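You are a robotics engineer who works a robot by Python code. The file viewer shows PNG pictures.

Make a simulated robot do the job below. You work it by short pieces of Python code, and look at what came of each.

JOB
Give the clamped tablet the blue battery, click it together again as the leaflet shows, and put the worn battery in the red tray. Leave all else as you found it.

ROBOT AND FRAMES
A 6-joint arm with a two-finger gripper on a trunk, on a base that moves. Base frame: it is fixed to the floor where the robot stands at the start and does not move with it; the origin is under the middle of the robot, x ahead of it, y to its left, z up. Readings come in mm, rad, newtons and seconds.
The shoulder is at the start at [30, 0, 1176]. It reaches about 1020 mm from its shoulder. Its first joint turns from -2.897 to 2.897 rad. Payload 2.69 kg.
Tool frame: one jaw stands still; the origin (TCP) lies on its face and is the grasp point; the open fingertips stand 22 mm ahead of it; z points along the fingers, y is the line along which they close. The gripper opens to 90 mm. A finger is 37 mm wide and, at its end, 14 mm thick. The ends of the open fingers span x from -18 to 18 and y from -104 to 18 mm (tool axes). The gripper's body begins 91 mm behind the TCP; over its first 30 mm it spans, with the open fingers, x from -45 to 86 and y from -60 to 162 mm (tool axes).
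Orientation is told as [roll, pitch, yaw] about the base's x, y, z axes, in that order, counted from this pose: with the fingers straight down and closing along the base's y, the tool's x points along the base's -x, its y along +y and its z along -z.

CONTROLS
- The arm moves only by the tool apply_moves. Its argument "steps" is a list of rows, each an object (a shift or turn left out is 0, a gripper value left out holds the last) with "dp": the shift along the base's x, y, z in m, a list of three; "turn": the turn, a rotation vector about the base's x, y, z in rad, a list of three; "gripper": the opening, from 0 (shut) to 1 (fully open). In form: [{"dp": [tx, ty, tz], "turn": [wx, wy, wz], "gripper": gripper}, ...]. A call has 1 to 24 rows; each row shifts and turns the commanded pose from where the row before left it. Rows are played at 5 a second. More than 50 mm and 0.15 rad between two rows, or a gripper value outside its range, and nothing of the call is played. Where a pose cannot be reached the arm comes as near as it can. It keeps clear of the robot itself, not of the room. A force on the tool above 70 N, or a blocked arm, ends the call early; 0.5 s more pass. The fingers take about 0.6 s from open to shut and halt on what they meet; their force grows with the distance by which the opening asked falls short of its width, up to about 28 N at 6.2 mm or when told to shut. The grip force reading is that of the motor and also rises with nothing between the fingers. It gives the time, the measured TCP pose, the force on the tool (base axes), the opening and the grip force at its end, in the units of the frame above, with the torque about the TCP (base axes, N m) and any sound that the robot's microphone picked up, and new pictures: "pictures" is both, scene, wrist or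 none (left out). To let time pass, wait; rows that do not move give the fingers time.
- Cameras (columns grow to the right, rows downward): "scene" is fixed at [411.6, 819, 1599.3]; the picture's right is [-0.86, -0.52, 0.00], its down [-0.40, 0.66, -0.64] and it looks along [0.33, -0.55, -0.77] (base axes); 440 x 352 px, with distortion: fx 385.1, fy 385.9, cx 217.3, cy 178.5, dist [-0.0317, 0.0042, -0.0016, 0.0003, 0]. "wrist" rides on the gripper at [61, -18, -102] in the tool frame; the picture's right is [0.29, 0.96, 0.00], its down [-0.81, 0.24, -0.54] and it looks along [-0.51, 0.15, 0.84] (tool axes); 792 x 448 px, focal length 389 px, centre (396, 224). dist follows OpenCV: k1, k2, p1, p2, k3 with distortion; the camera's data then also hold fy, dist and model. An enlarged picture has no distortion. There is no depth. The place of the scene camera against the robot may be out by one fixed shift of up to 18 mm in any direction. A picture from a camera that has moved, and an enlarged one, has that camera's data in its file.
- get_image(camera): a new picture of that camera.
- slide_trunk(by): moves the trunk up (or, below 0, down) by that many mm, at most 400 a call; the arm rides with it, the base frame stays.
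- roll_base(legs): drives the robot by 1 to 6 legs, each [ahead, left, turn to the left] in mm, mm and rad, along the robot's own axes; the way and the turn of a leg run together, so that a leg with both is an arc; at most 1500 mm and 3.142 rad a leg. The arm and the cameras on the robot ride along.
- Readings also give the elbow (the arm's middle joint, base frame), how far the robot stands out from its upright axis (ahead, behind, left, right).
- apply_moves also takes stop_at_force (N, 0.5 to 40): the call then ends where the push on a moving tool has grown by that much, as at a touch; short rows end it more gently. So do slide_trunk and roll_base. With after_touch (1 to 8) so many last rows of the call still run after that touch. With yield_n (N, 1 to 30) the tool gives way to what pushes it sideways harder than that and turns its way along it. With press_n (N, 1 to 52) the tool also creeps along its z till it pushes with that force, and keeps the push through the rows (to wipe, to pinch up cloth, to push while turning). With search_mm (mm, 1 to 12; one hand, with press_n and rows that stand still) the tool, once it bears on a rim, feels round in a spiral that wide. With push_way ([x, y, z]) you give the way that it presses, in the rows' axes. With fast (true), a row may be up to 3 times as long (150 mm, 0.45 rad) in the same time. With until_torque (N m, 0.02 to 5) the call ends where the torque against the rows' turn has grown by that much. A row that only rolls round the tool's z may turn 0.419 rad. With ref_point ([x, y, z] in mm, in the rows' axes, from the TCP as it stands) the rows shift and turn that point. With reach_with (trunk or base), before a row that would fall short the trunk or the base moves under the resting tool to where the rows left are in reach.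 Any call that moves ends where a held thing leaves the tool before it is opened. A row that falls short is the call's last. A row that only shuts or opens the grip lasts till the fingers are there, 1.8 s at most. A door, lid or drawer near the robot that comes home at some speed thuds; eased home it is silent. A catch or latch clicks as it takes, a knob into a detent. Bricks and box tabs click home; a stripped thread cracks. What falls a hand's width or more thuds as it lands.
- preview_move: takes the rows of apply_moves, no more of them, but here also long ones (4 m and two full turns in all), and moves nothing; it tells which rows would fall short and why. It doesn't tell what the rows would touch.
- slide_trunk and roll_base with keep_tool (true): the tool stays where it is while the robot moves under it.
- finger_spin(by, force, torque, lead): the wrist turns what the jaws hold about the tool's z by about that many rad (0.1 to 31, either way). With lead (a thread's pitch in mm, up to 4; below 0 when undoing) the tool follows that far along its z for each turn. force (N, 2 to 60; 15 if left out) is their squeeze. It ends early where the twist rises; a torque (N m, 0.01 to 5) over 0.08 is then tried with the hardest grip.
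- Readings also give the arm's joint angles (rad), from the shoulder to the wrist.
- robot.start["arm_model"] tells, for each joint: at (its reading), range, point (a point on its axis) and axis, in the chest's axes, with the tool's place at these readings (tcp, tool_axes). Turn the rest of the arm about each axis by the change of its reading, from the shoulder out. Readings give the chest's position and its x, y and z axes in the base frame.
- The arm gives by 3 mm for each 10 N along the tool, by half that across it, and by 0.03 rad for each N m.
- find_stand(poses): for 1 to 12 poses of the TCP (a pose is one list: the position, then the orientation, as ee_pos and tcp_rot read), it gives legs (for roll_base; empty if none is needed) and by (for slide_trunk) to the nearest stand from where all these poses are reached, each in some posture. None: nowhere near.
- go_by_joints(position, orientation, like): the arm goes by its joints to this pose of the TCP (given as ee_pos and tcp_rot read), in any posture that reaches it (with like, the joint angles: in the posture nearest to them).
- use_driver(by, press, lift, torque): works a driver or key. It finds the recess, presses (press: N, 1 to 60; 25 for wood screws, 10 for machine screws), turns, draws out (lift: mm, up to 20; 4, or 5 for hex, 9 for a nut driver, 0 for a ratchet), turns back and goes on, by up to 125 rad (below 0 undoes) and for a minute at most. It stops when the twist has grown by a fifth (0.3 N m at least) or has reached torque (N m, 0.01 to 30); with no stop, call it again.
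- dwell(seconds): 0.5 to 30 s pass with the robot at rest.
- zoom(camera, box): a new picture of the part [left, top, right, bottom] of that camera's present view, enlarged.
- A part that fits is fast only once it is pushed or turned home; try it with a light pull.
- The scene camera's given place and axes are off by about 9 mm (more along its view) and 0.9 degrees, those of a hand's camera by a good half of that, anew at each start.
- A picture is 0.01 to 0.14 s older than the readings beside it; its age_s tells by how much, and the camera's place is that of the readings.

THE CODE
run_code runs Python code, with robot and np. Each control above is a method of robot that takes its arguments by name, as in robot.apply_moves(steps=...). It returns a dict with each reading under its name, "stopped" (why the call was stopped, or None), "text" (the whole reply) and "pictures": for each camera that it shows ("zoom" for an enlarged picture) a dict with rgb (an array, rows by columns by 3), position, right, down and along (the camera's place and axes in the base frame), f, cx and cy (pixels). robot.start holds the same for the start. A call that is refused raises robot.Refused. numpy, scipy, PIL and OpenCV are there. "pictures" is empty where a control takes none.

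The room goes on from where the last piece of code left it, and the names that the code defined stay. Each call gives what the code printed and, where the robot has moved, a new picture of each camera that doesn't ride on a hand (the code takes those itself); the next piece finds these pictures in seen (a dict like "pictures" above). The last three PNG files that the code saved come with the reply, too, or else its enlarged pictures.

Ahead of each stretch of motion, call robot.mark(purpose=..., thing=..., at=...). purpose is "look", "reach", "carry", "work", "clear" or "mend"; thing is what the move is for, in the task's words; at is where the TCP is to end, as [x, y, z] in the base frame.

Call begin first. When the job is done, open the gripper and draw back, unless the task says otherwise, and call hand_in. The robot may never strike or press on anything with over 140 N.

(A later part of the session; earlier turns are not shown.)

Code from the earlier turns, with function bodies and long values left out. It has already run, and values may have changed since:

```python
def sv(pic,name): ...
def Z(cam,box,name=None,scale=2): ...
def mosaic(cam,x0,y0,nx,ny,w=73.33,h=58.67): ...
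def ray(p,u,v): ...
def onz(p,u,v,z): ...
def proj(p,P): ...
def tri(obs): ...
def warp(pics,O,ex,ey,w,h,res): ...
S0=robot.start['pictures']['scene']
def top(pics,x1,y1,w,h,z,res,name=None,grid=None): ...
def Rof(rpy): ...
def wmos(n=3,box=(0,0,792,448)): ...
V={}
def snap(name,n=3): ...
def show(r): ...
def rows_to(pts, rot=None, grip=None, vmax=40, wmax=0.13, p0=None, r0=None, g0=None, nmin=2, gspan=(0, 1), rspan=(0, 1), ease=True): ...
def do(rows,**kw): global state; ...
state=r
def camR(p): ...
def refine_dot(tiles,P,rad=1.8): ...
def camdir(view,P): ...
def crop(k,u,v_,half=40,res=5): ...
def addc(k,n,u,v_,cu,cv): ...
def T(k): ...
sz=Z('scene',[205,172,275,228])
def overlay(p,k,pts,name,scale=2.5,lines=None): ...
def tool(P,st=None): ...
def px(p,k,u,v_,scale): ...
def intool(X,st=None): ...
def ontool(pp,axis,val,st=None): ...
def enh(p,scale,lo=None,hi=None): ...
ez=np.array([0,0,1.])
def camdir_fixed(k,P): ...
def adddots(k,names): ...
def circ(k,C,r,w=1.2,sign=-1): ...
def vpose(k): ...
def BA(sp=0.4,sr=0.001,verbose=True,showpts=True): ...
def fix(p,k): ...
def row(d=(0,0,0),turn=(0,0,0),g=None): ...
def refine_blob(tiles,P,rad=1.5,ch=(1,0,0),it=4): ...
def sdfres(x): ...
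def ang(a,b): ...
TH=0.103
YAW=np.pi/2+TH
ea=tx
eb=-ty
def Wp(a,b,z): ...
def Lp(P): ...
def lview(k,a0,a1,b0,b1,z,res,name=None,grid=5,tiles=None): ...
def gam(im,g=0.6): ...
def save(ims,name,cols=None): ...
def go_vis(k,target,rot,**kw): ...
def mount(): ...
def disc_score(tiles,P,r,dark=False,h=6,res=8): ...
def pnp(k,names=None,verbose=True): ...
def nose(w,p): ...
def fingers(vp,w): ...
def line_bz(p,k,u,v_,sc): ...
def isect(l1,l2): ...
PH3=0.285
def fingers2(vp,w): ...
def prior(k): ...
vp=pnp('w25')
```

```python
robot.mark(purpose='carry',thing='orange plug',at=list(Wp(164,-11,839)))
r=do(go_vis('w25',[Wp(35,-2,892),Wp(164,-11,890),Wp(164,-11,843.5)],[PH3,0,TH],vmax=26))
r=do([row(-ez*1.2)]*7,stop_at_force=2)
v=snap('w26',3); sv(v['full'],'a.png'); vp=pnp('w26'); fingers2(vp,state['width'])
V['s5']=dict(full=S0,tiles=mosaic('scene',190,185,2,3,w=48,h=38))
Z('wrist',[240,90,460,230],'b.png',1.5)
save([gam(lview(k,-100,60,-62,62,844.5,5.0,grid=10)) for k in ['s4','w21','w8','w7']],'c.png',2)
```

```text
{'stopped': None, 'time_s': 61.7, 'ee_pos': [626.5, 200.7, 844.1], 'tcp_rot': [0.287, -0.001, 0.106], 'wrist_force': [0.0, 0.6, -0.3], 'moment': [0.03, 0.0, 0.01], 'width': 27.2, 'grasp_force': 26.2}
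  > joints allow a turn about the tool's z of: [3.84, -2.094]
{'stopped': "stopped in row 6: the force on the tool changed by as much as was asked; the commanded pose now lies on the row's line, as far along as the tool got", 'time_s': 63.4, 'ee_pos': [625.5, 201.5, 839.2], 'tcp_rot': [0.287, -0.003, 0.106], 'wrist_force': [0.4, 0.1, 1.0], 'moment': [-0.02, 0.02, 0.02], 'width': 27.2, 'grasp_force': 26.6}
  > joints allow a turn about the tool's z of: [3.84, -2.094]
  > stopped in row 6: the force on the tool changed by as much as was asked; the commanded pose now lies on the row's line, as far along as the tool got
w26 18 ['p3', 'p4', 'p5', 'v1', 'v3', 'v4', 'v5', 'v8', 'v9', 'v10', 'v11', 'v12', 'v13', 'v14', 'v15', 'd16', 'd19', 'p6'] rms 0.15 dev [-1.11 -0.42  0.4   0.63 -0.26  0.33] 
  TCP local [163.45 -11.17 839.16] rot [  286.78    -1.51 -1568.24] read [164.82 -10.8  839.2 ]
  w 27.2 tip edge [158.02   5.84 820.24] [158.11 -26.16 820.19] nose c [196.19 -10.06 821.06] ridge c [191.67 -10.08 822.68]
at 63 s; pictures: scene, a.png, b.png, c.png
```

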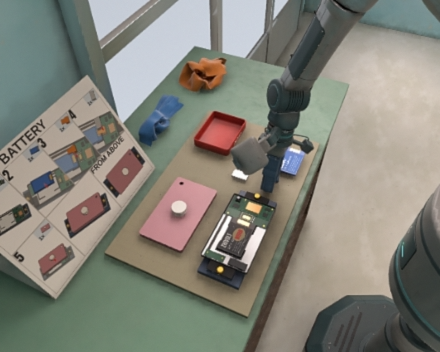

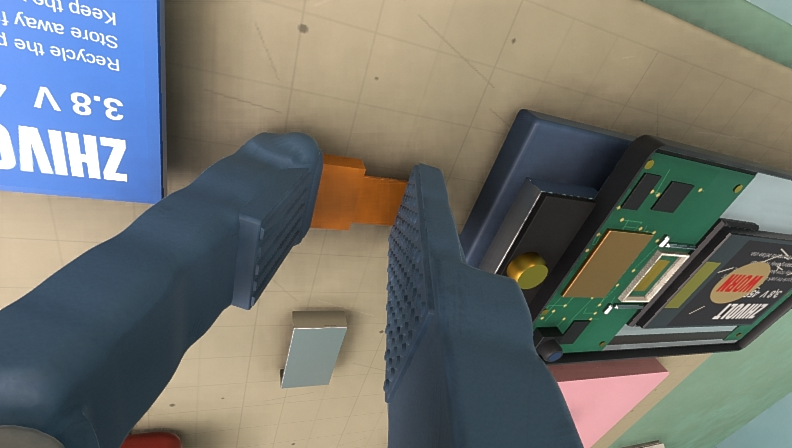

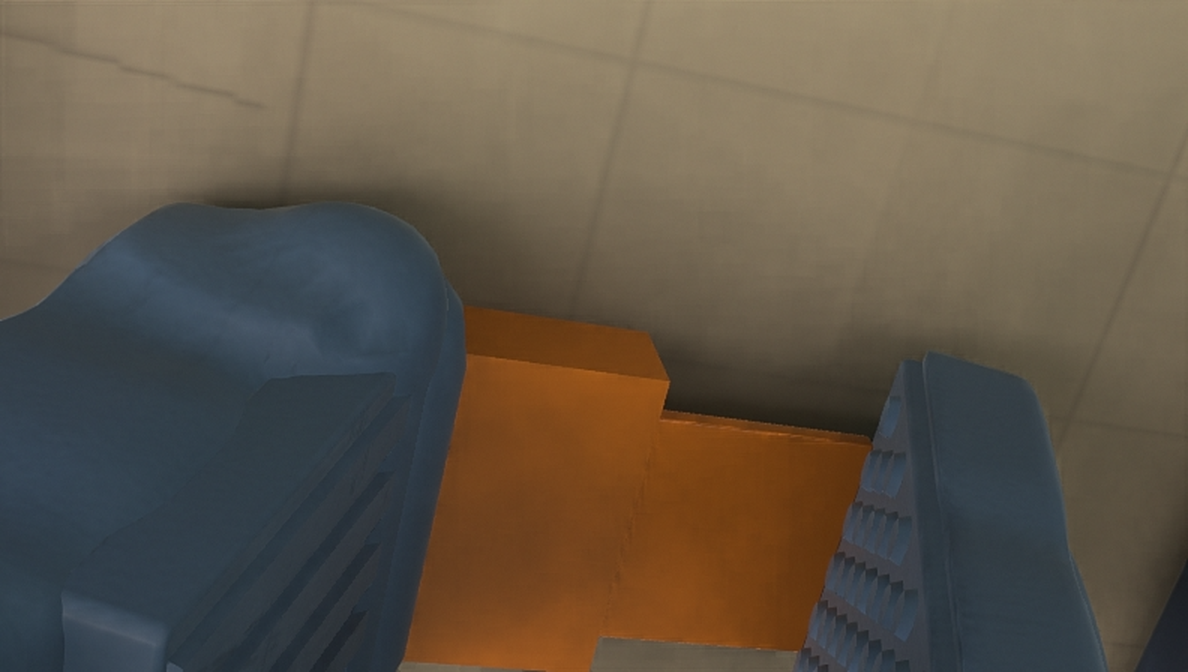

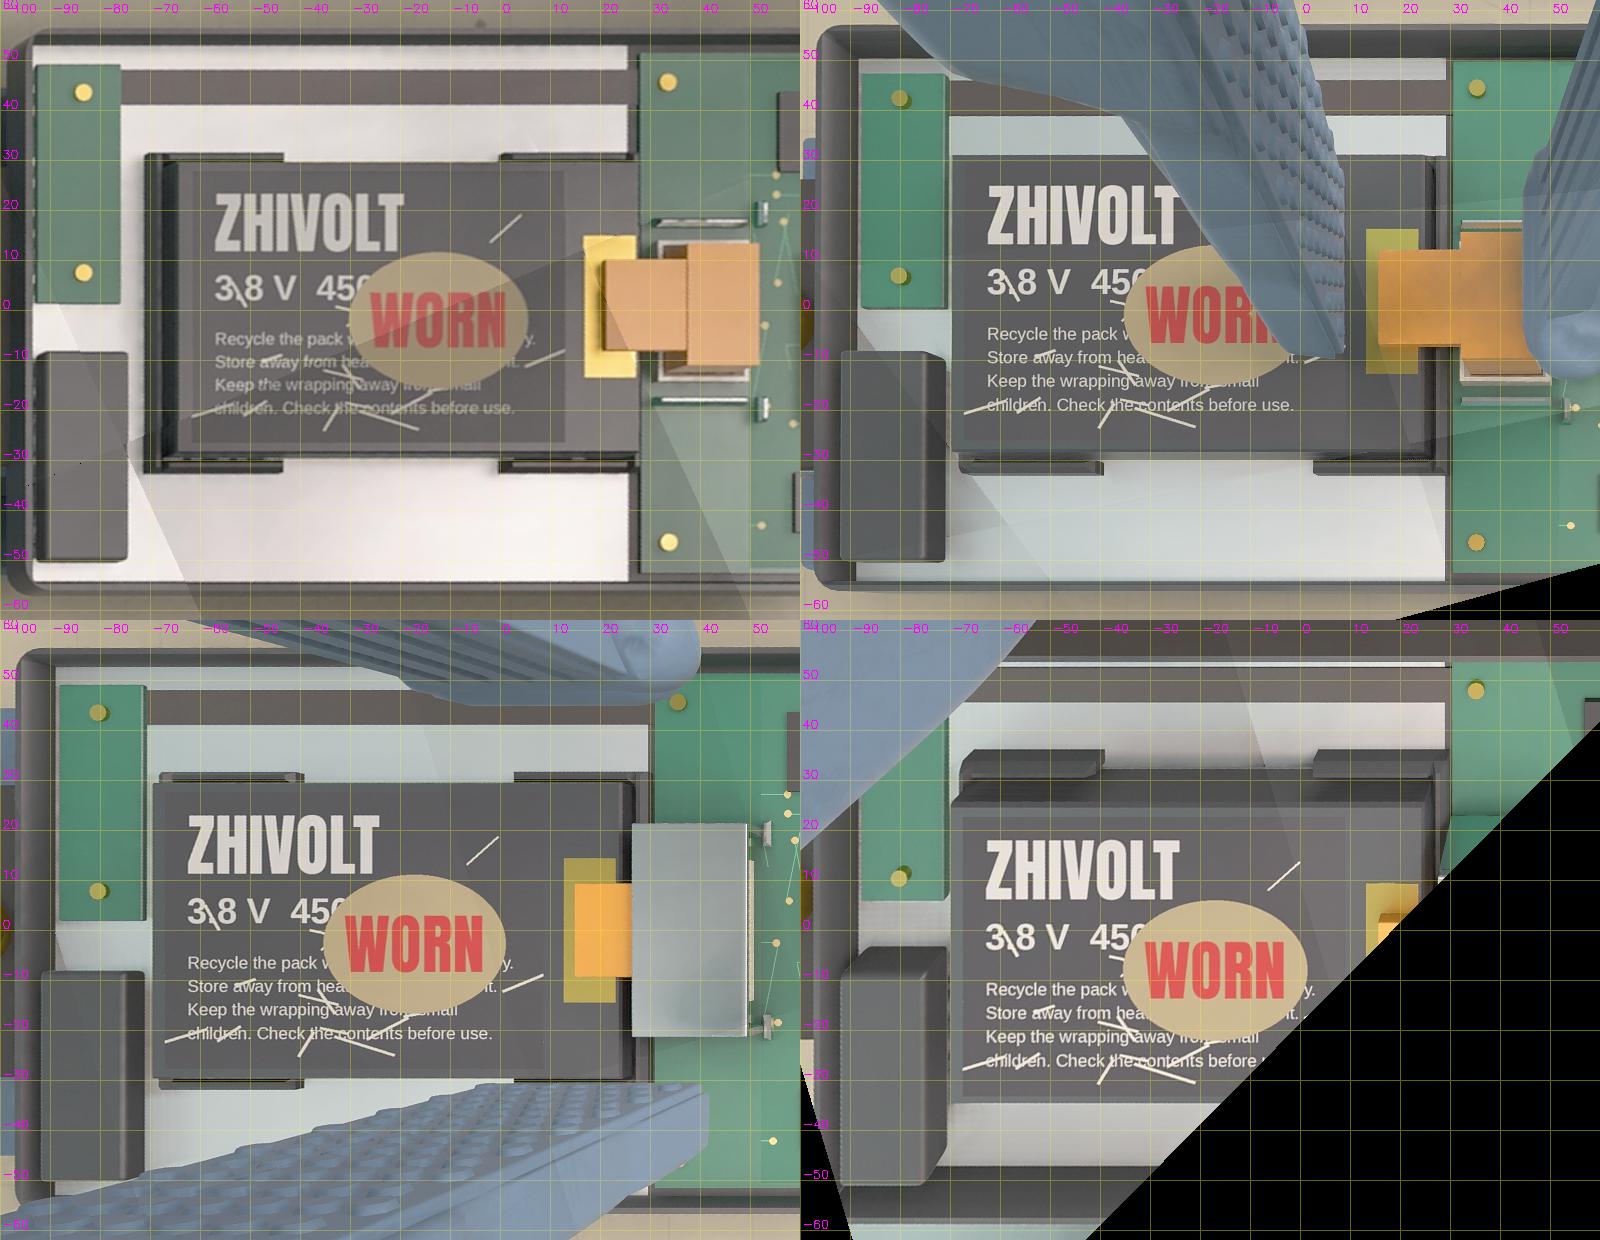

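```python
PL_PARK=vp
PHB=0.115
fingers2(dict(ee_pos=Wp(-19.5,-28.8,861),tcp_rot=[PHB,0,YAW]),61)
robot.mark(purpose='clear',thing='orange plug',at=list(vp['ee_pos']+ez*14))
r=do([row(g=30.5),row(ez*1.5-ea*0.3),row(ez*4.5-ea*0.3),row(ez*8)])
robot.mark(purpose='reach',thing='worn battery',at=list(Wp(-19.5,-29,871)))
r=do(rows_to([Wp(160,-12,897),Wp(-19.5,-29,897),Wp(-19.5,-29,871)],rot=[PHB,0,YAW],grip=61,vmax=30,wmax=0.148,rspan=(0.08,0.9),gspan=(0.15,0.8)))
v=snap('w27',4); sv(v['full'],'a.png'); vp=pnp('w27'); fingers2(vp,state['width'])
lview('w27',-100,60,-62,62,848,8,'b.png',grid=10);Z('scene',[200,160,300,270],'c.png',2.5);
```

```text
w 61 tip edge [-36.5  -30.86 841.41] [ -4.5  -30.86 841.41] nose c [-20.5   40.38 847.5 ] ridge c [-20.5   35.68 846.53]
{'stopped': None, 'time_s': 64.6, 'ee_pos': [625.7, 200.4, 852.4], 'tcp_rot': [0.287, -0.003, 0.106], 'wrist_force': [-1.1, -0.1, 0.8], 'moment': [-0.01, -0.04, 0.02], 'width': 29.9, 'grasp_force': 0.1}
  > joints allow a turn about the tool's z of: [3.84, -2.094]
{'stopped': None, 'time_s': 68.9, 'ee_pos': [587.8, 383.0, 871.7], 'tcp_rot': [0.109, 0.0, 1.674], 'wrist_force': [0.2, -0.7, -0.7], 'moment': [-0.03, -0.02, 0.04], 'width': 60.2, 'grasp_force': 0.0}
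  > joints allow a turn about the tool's z of: [4.363, -1.571]
w27 3 ['p1', 'p2', 'p6'] rms 0.11 dev [ 0.94  0.31  0.13 -0.11  0.19  0.17] 
  TCP local [-20.49 -30.13 871.77] rot [110.23   0.52   0.59] read [-19.59 -29.63 871.7 ]
  w 60.2 tip edge [-37.48 -32.11 852.16] [ -5.48 -32.09 852.18] nose c [-21.52  38.31 858.48] ridge c [-21.52  33.6  857.53]
at 69 s; pictures: scene, a.png, b.png, c.png
```

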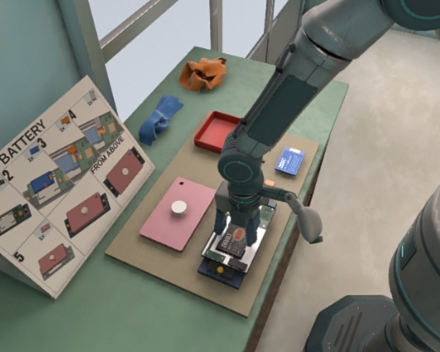

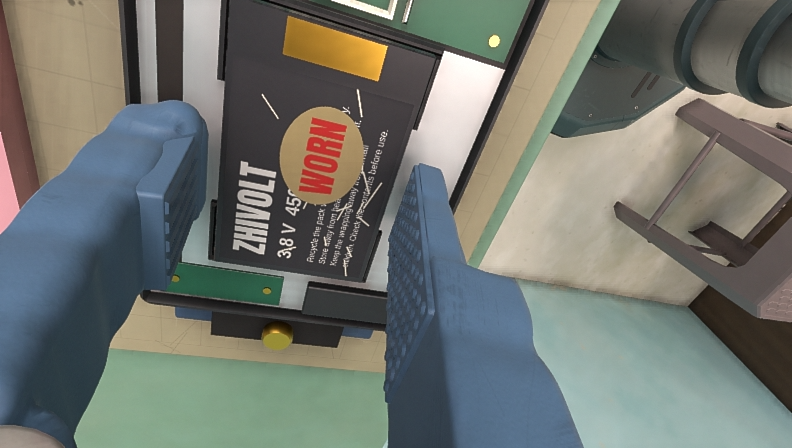

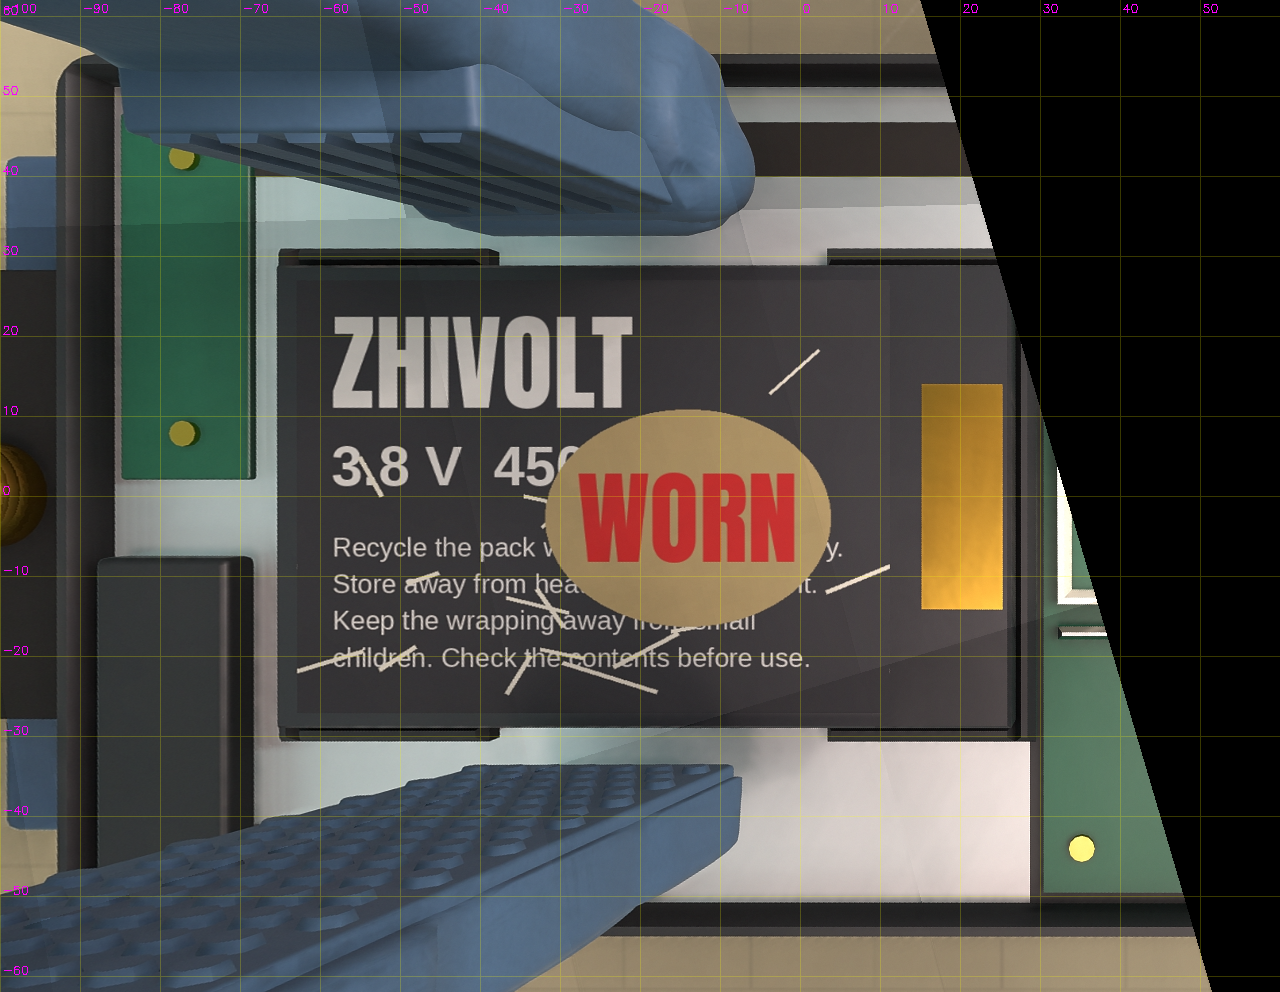

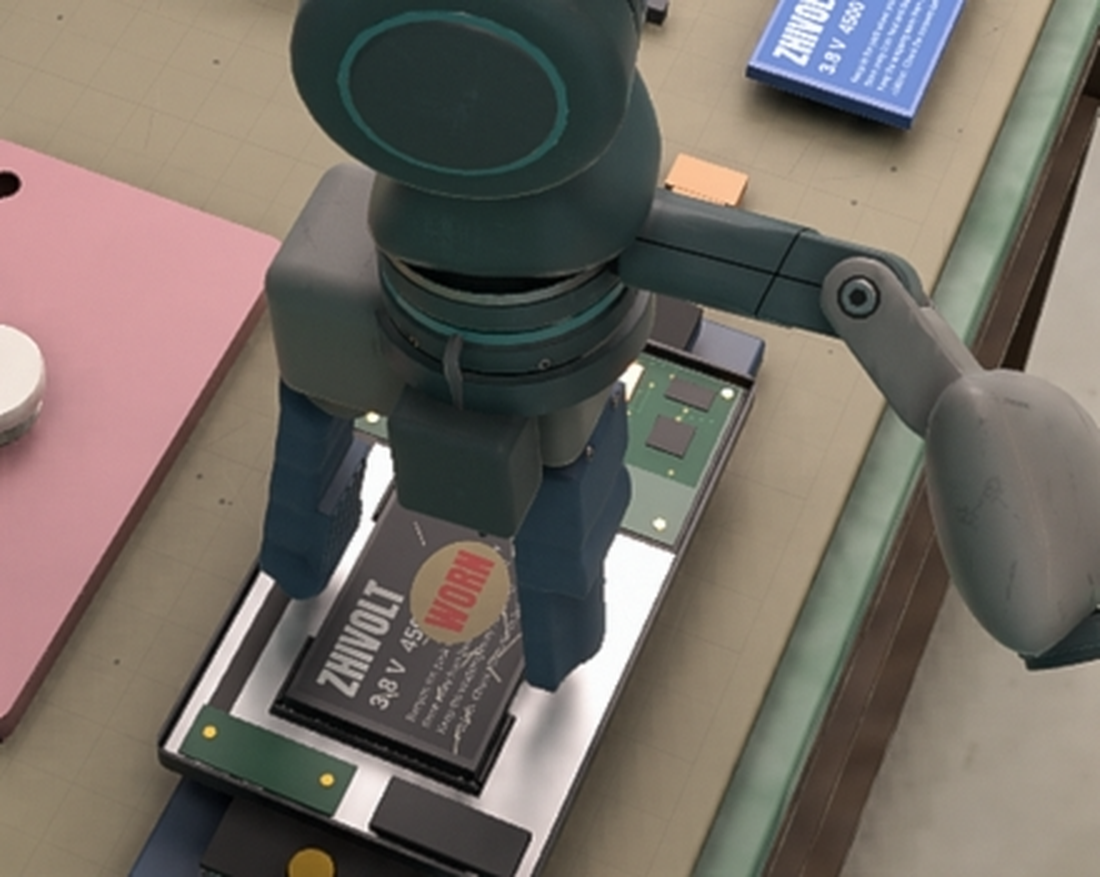

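```python
robot.mark(purpose='reach',thing='worn battery',at=list(Wp(-18.2,-28,861)))
r=do([row(ea*1.4+eb*1.0-ez*2.5),row(ea*0.9+eb*0.7-ez*3),row(eb*0.2-ez*2.5),row(-ez*1.6),row(-ez*1.0)],stop_at_force=3)
v=snap('w28',3); vp=pnp('w28'); fingers2(vp,state['width'])
lview('w28',-80,40,-50,50,848,8,'b.png',grid=10);
```

```text
{'stopped': None, 'time_s': 70.3, 'ee_pos': [588.7, 381.0, 861.1], 'tcp_rot': [0.109, 0.0, 1.674], 'wrist_force': [-0.7, -2.3, 5.3], 'moment': [-0.01, -0.38, -0.15], 'width': 60.2, 'grasp_force': 0.1}
  > joints allow a turn about the tool's z of: [4.363, -1.571]
w28 3 ['p1', 'p2', 'p6'] rms 0.066 dev [ 0.16 -0.34 -0.55  0.13  0.    0.08] 
  TCP local [-17.41 -28.71 861.44] rot [110.14   0.35   0.68] read [-17.51 -28.94 861.1 ]
  w 60.2 tip edge [-34.4  -30.68 841.83] [ -2.4  -30.66 841.84] nose c [-18.45  39.74 848.15] ridge c [-18.44  35.03 847.2 ]
at 70 s; pictures: scene, b.png
```

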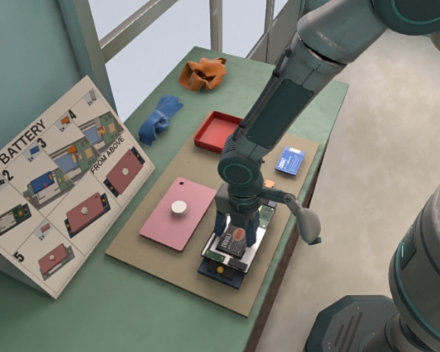

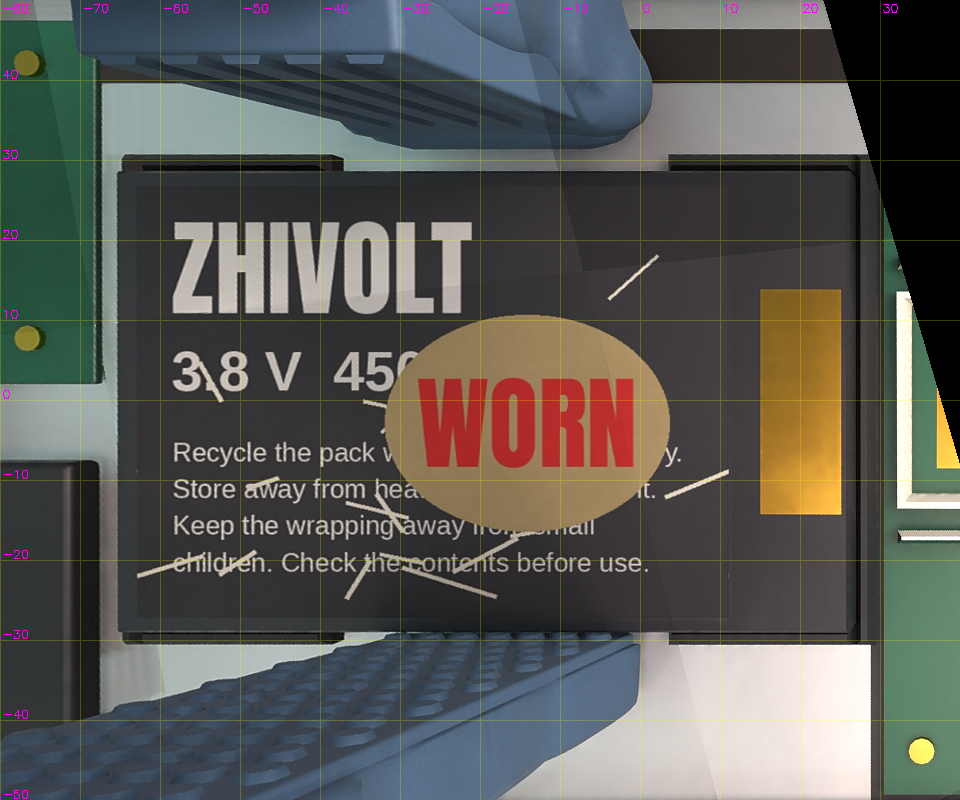

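```python
r=do([row(-ea*0.4,g=57.5),row(eb*0.4),row(),row(g=48),row(),row()])
v=snap('w29',3); vp=pnp('w29'); fingers2(vp,state['width'])
lview('w29',-80,40,-50,50,848,8,'b.png',grid=10)
save([lview(k,190,360,130,290,z,4.5,grid=10) for z in (814.3,850) for k in ['s0','w1']],'c.png',2)
```

```text
{'stopped': None, 'time_s': 71.9, 'ee_pos': [589.9, 381.8, 861.4], 'tcp_rot': [0.108, 0.002, 1.671], 'wrist_force': [1.4, -0.6, 0.5], 'moment': [0.05, -0.08, 0.02], 'width': 56.5, 'grasp_force': 25.4}
  > mean force: [0.38, -0.42, 1.23]
  > joints allow a turn about the tool's z of: [4.363, -1.571]
w29 3 ['p1', 'p2', 'p6'] rms 0.034 dev [ 0.61  0.14  0.23 -0.03  0.25  0.02] 
  TCP local [-18.19 -27.64 861.65] rot [107.3    2.11  -2.61] read [-18.18 -27.67 861.4 ]
  w 56.5 tip edge [-35.15 -29.51 842.01] [ -3.15 -29.59 842.08] nose c [-18.99  37.15 848.08] ridge c [-19.    32.41 847.31]
at 72 s; pictures: scene, b.png, c.png
```

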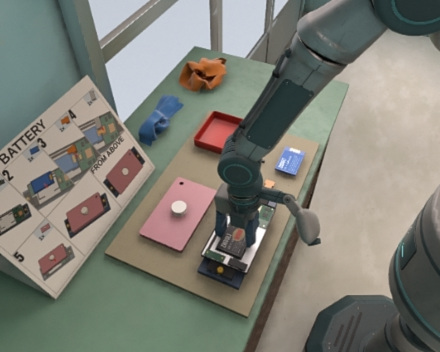

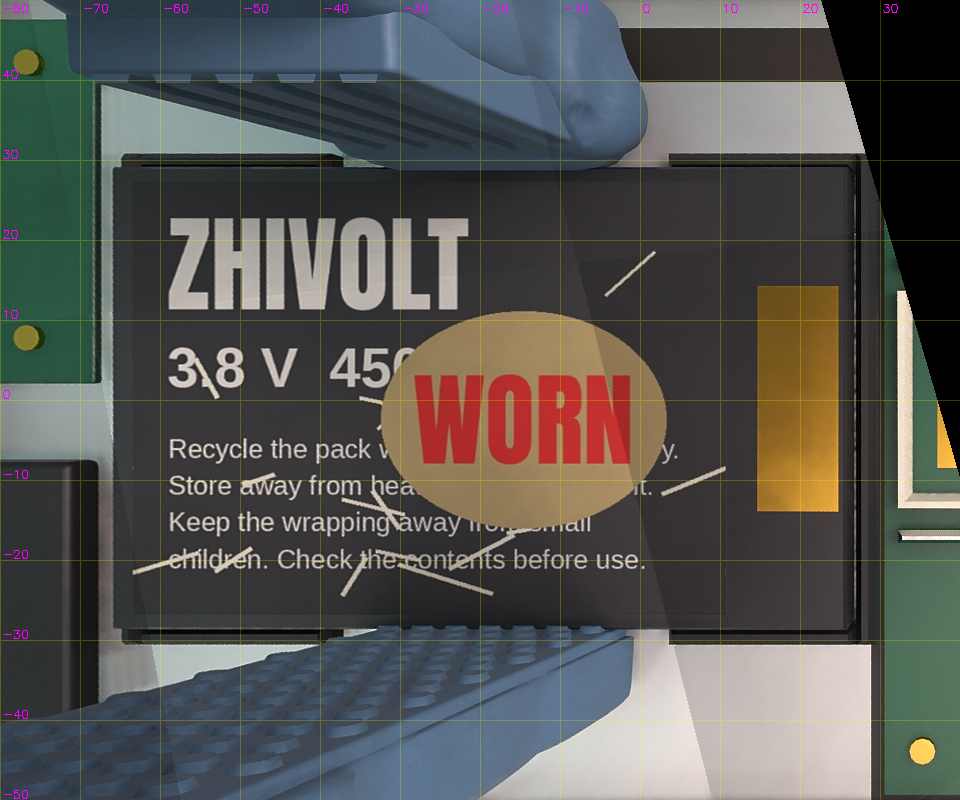

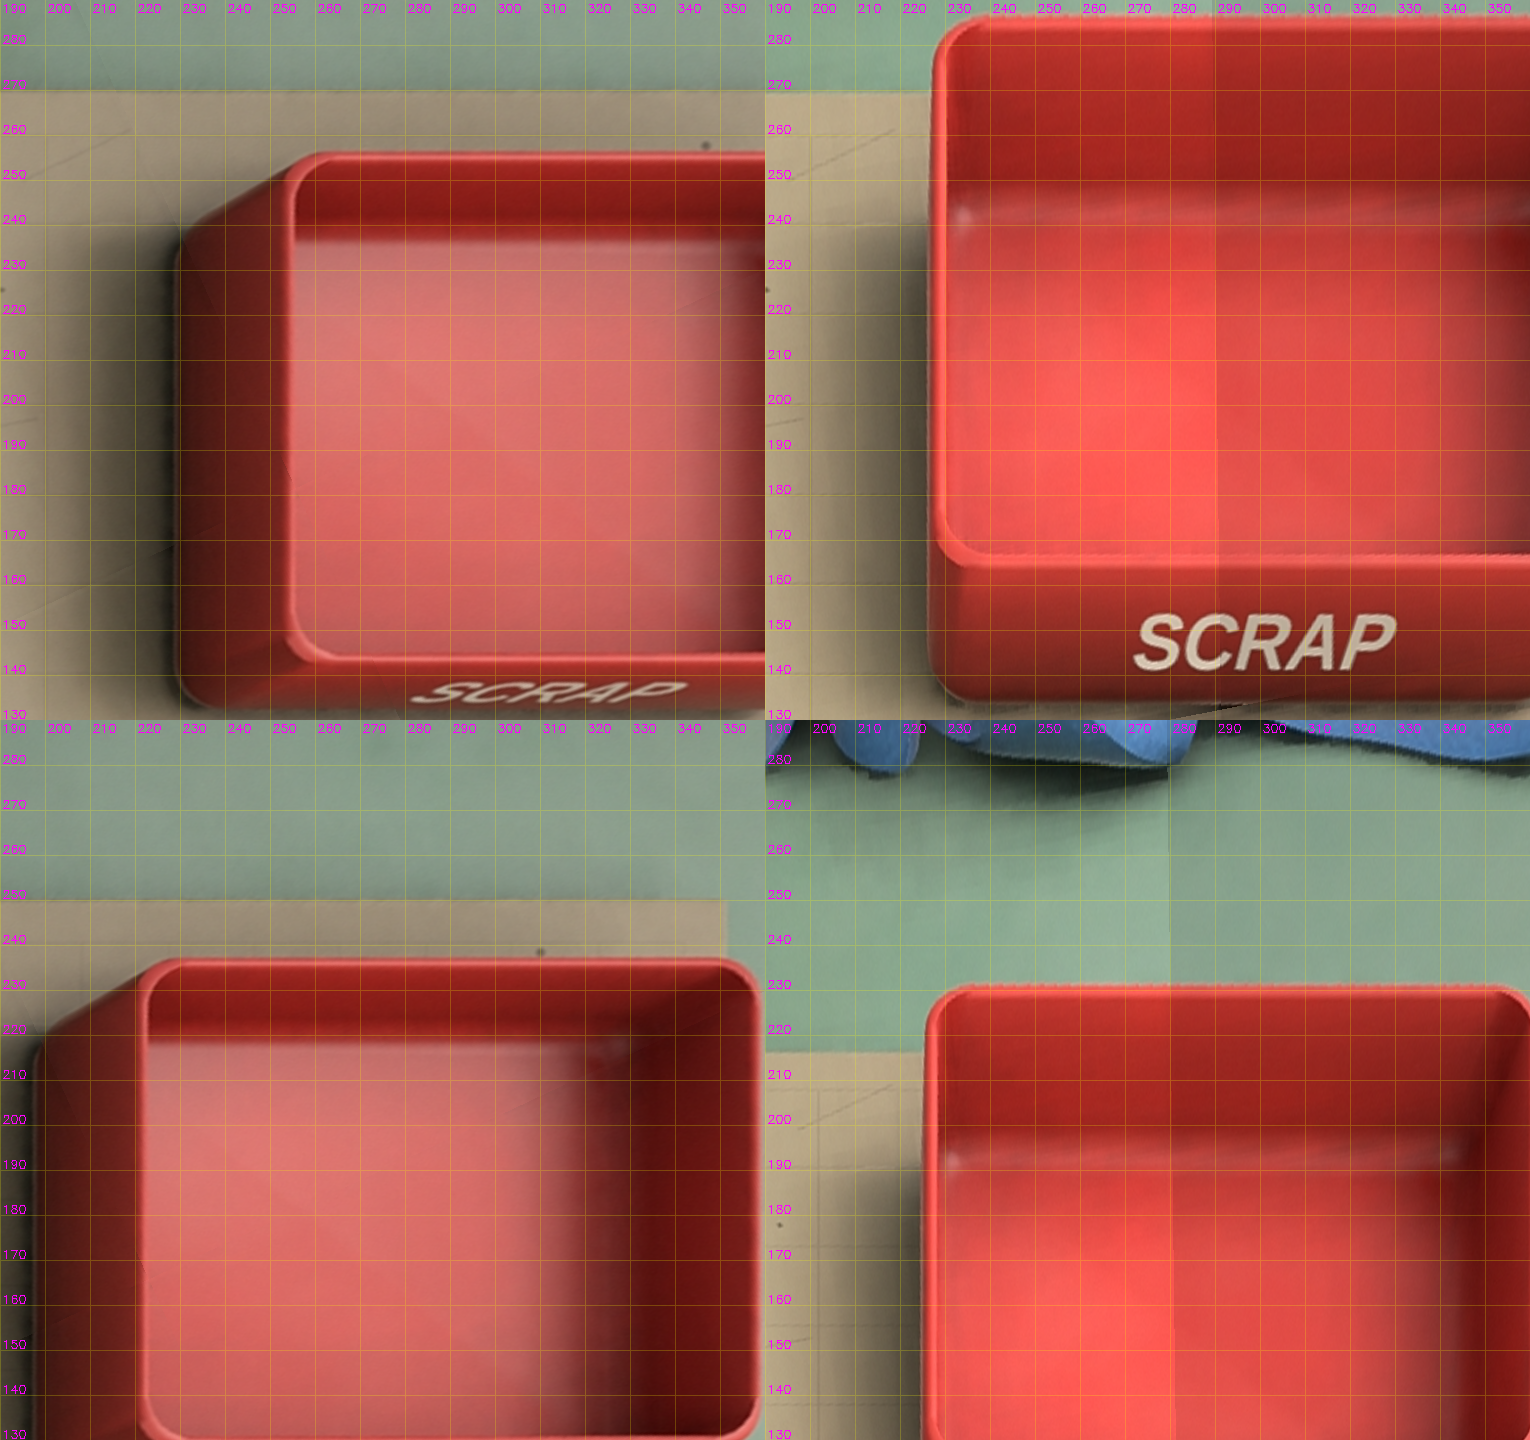

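```python
st=vpose('w2')
print([ontool(px(sz,'s',u,v_,3),0,-16,st) for u,v_ in [(204,590),(225,490),(245,400),(270,300)]])
print([ontool(px(sz,'s',u,v_,3),0,4,st) for u,v_ in [(1018,800),(1035,710),(1050,635)]],[ontool(px(sz,'s',u,v_,3),0,-17,st) for u,v_ in [(1020,690),(1030,580)]])
BAT_GRIP=vp
robot.mark(purpose='carry',thing='worn battery',at=list(Wp(294.5,153,838)))
r=do([row(ez*d) for d in (1.5,2.5,3.5,4.5,5)],stop_at_force=20)
v=snap('w30',3); vp=pnp('w30'); sv(v['full'],'a.png')
Z('scene',[205,190,285,270],'c.png',2.5);
```

```text
[array([-16.  , -75.47,   2.91]), array([-16.  , -72.56, -17.12]), array([-16.  , -69.9 , -34.55]), array([-16.  , -66.73, -53.39])]
[array([ 4.  , 16.25, 15.54]), array([ 4.  , 16.94, -2.02]), array([  4.  ,  17.59, -16.26])] [array([-17.  ,  20.85, -34.05]), array([-17.  ,  20.52, -53.08])]
{'stopped': None, 'time_s': 73.5, 'ee_pos': [590.1, 381.5, 877.9], 'tcp_rot': [0.112, 0.001, 1.672], 'wrist_force': [1.0, -0.3, -0.9], 'moment': [0.02, 0.0, 0.04], 'width': 56.5, 'grasp_force': 25.0}
  > joints allow a turn about the tool's z of: [4.363, -1.571]
w30 2 ['p1', 'p6'] rms 0.215 dev [ 0.48  0.09 -0.05  0.01  0.04  0.49] 
  TCP local [-18.04 -27.47 878.56] rot [111.91   1.8   -1.75] read [-17.86 -27.5  877.9 ]
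at 73 s; pictures: scene, a.png, c.png
```

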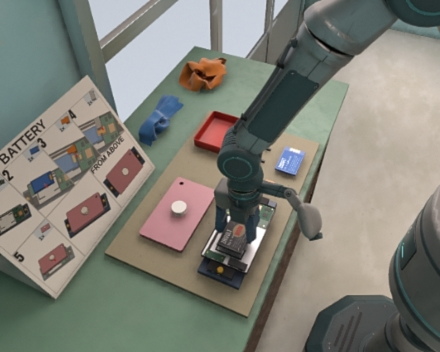

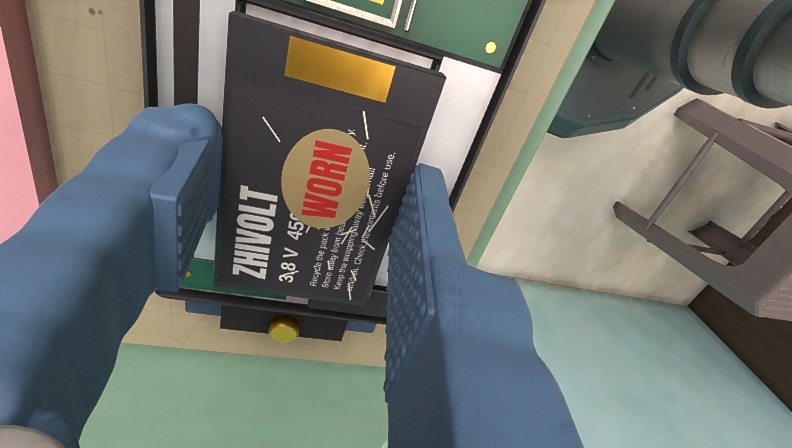

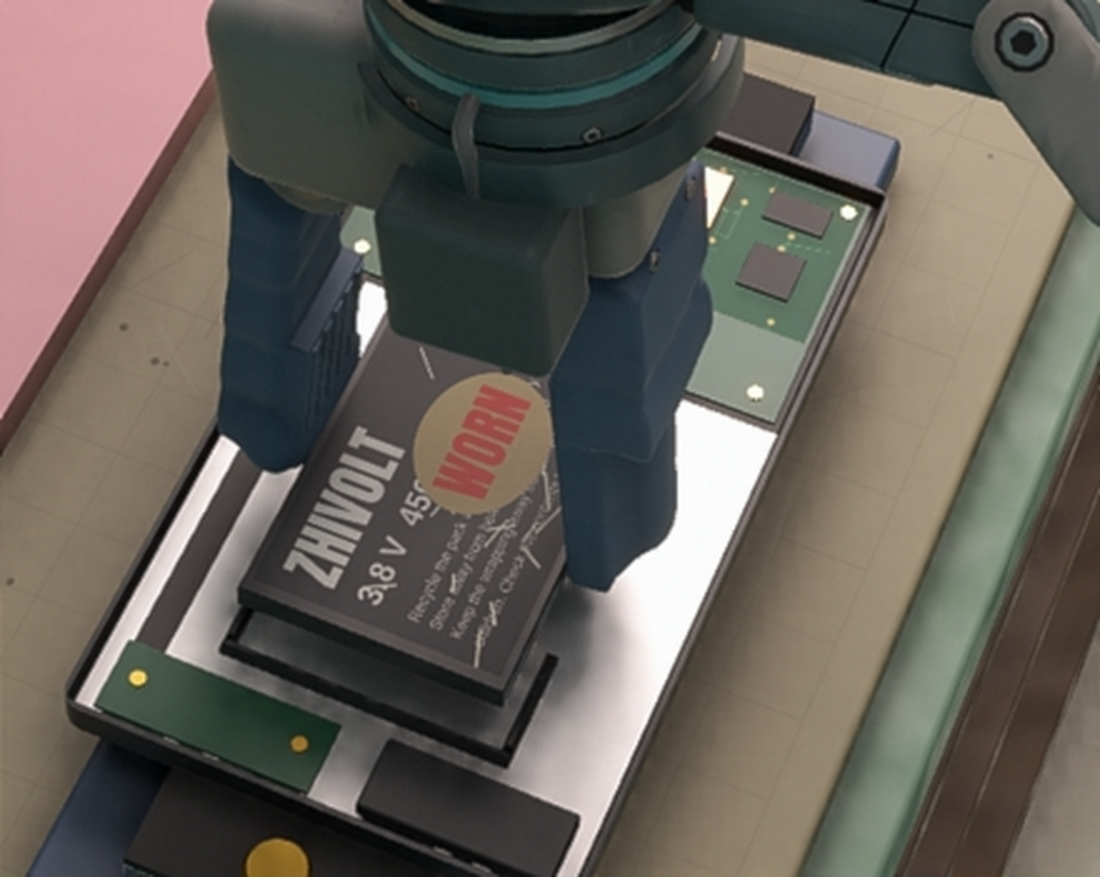

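```python
r=do(go_vis('w30',[Wp(0,-17,897),Wp(294.5,155.5,897),Wp(294.5,155.5,864)],[0.108,0,YAW],vmax=36))
v=snap('w31',3); sv(v['full'],'a.png')
V['s6']=dict(full=S0,tiles=mosaic('scene',190,185,2,3,w=48,h=38))
vp=vpose('w31');print(Lp(vp['ee_pos']))
lview('w31',200,370,115,255,844.5,6,'b.png',grid=10)
Z('scene',[185,100,265,164],'c.png',2.5);
```

```text
{'stopped': None, 'time_s': 77.4, 'ee_pos': [803.5, 88.8, 862.6], 'tcp_rot': [0.112, -0.001, 1.672], 'wrist_force': [0.2, -0.3, -0.7], 'moment': [0.0, 0.03, 0.01], 'width': 56.5, 'grasp_force': 25.2}
  > joints allow a turn about the tool's z of: [4.712, -1.047]
[295.05 154.54 863.25]
at 77 s; pictures: scene, a.png, b.png, c.png
```

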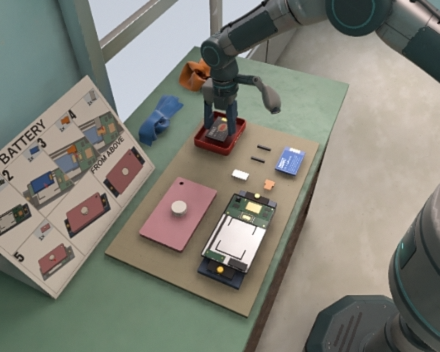

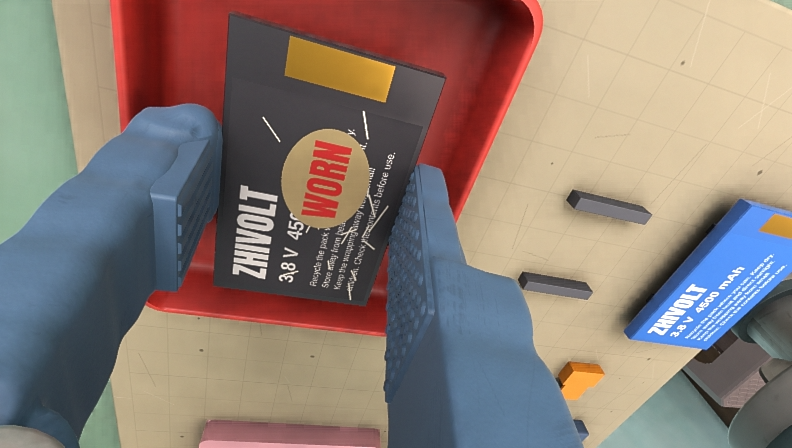

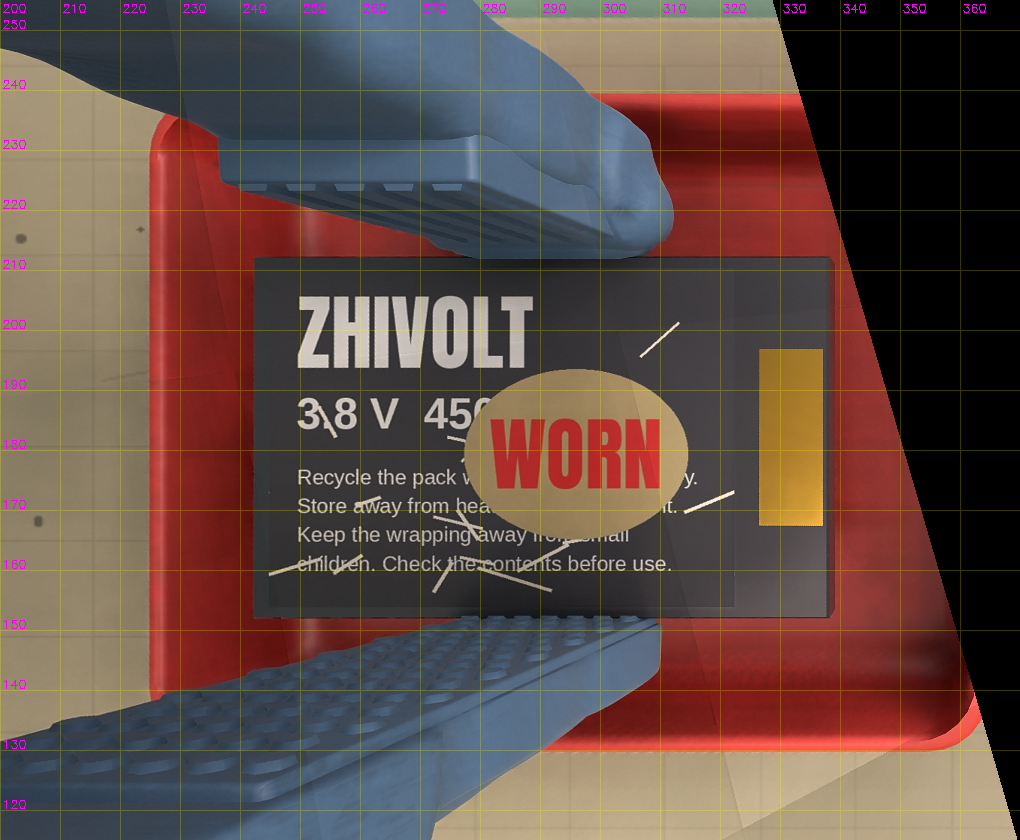

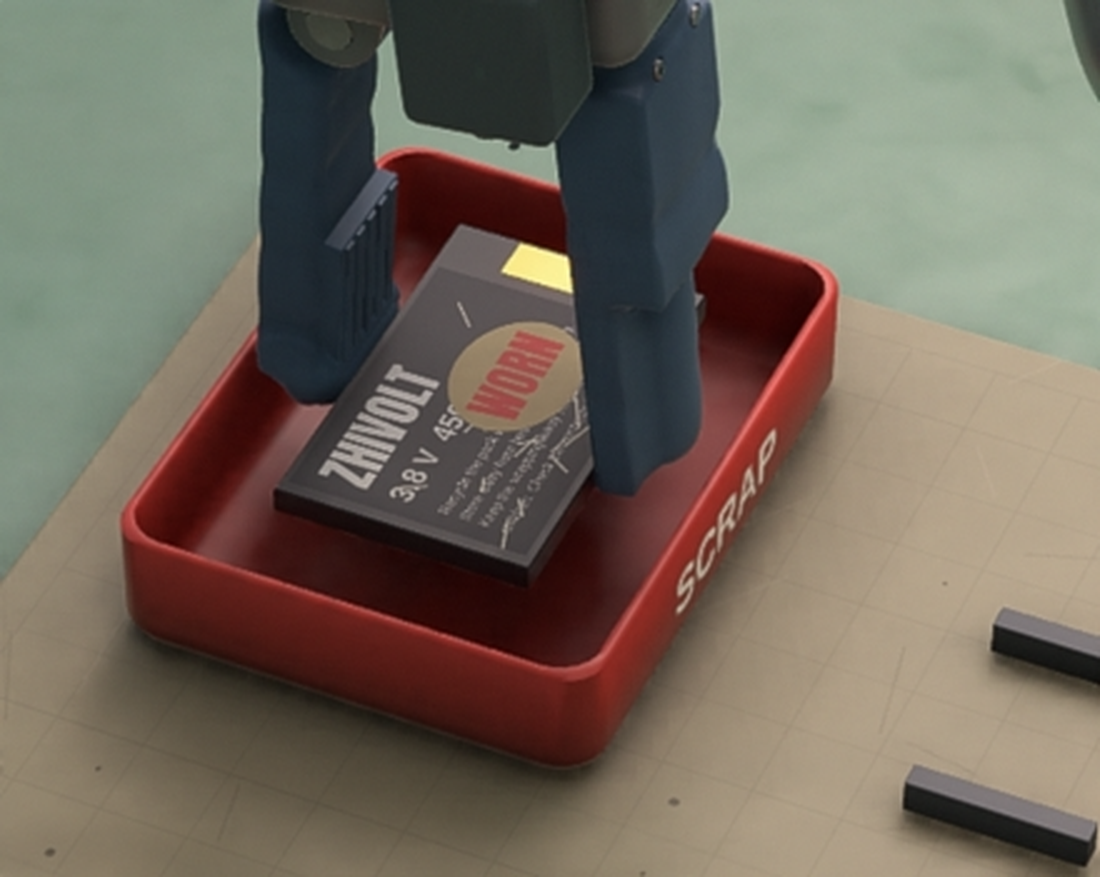

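```python
r=do([row(-ez*5)]*4+[row(-ez*1.5)]*6,stop_at_force=2.5)
Z('scene',[185,100,265,164],'c.png',2)
save([lview(k,215,335,-55,25,828,6.5,grid=10) for k in ['s0','w1','w31','w26']],'b.png',2)
save([gam(lview('s6',-80,60,-45,45,844.5,11,grid=10))],'a.png')
```

```text
{'stopped': "stopped in row 9: the force on the tool changed by as much as was asked; the commanded pose now lies on the row's line, as far along as the tool got", 'time_s': 79.7, 'ee_pos': [803.3, 89.7, 838.9], 'tcp_rot': [0.112, -0.001, 1.672], 'wrist_force': [-0.4, 0.3, -0.5], 'moment': [-0.02, 0.04, 0.05], 'width': 56.5, 'grasp_force': 24.2}
  > joints allow a turn about the tool's z of: [4.712, -1.047]
  > stopped in row 9: the force on the tool changed by as much as was asked; the commanded pose now lies on the row's line, as far along as the tool got
at 80 s; pictures: scene, c.png, b.png, a.png
```

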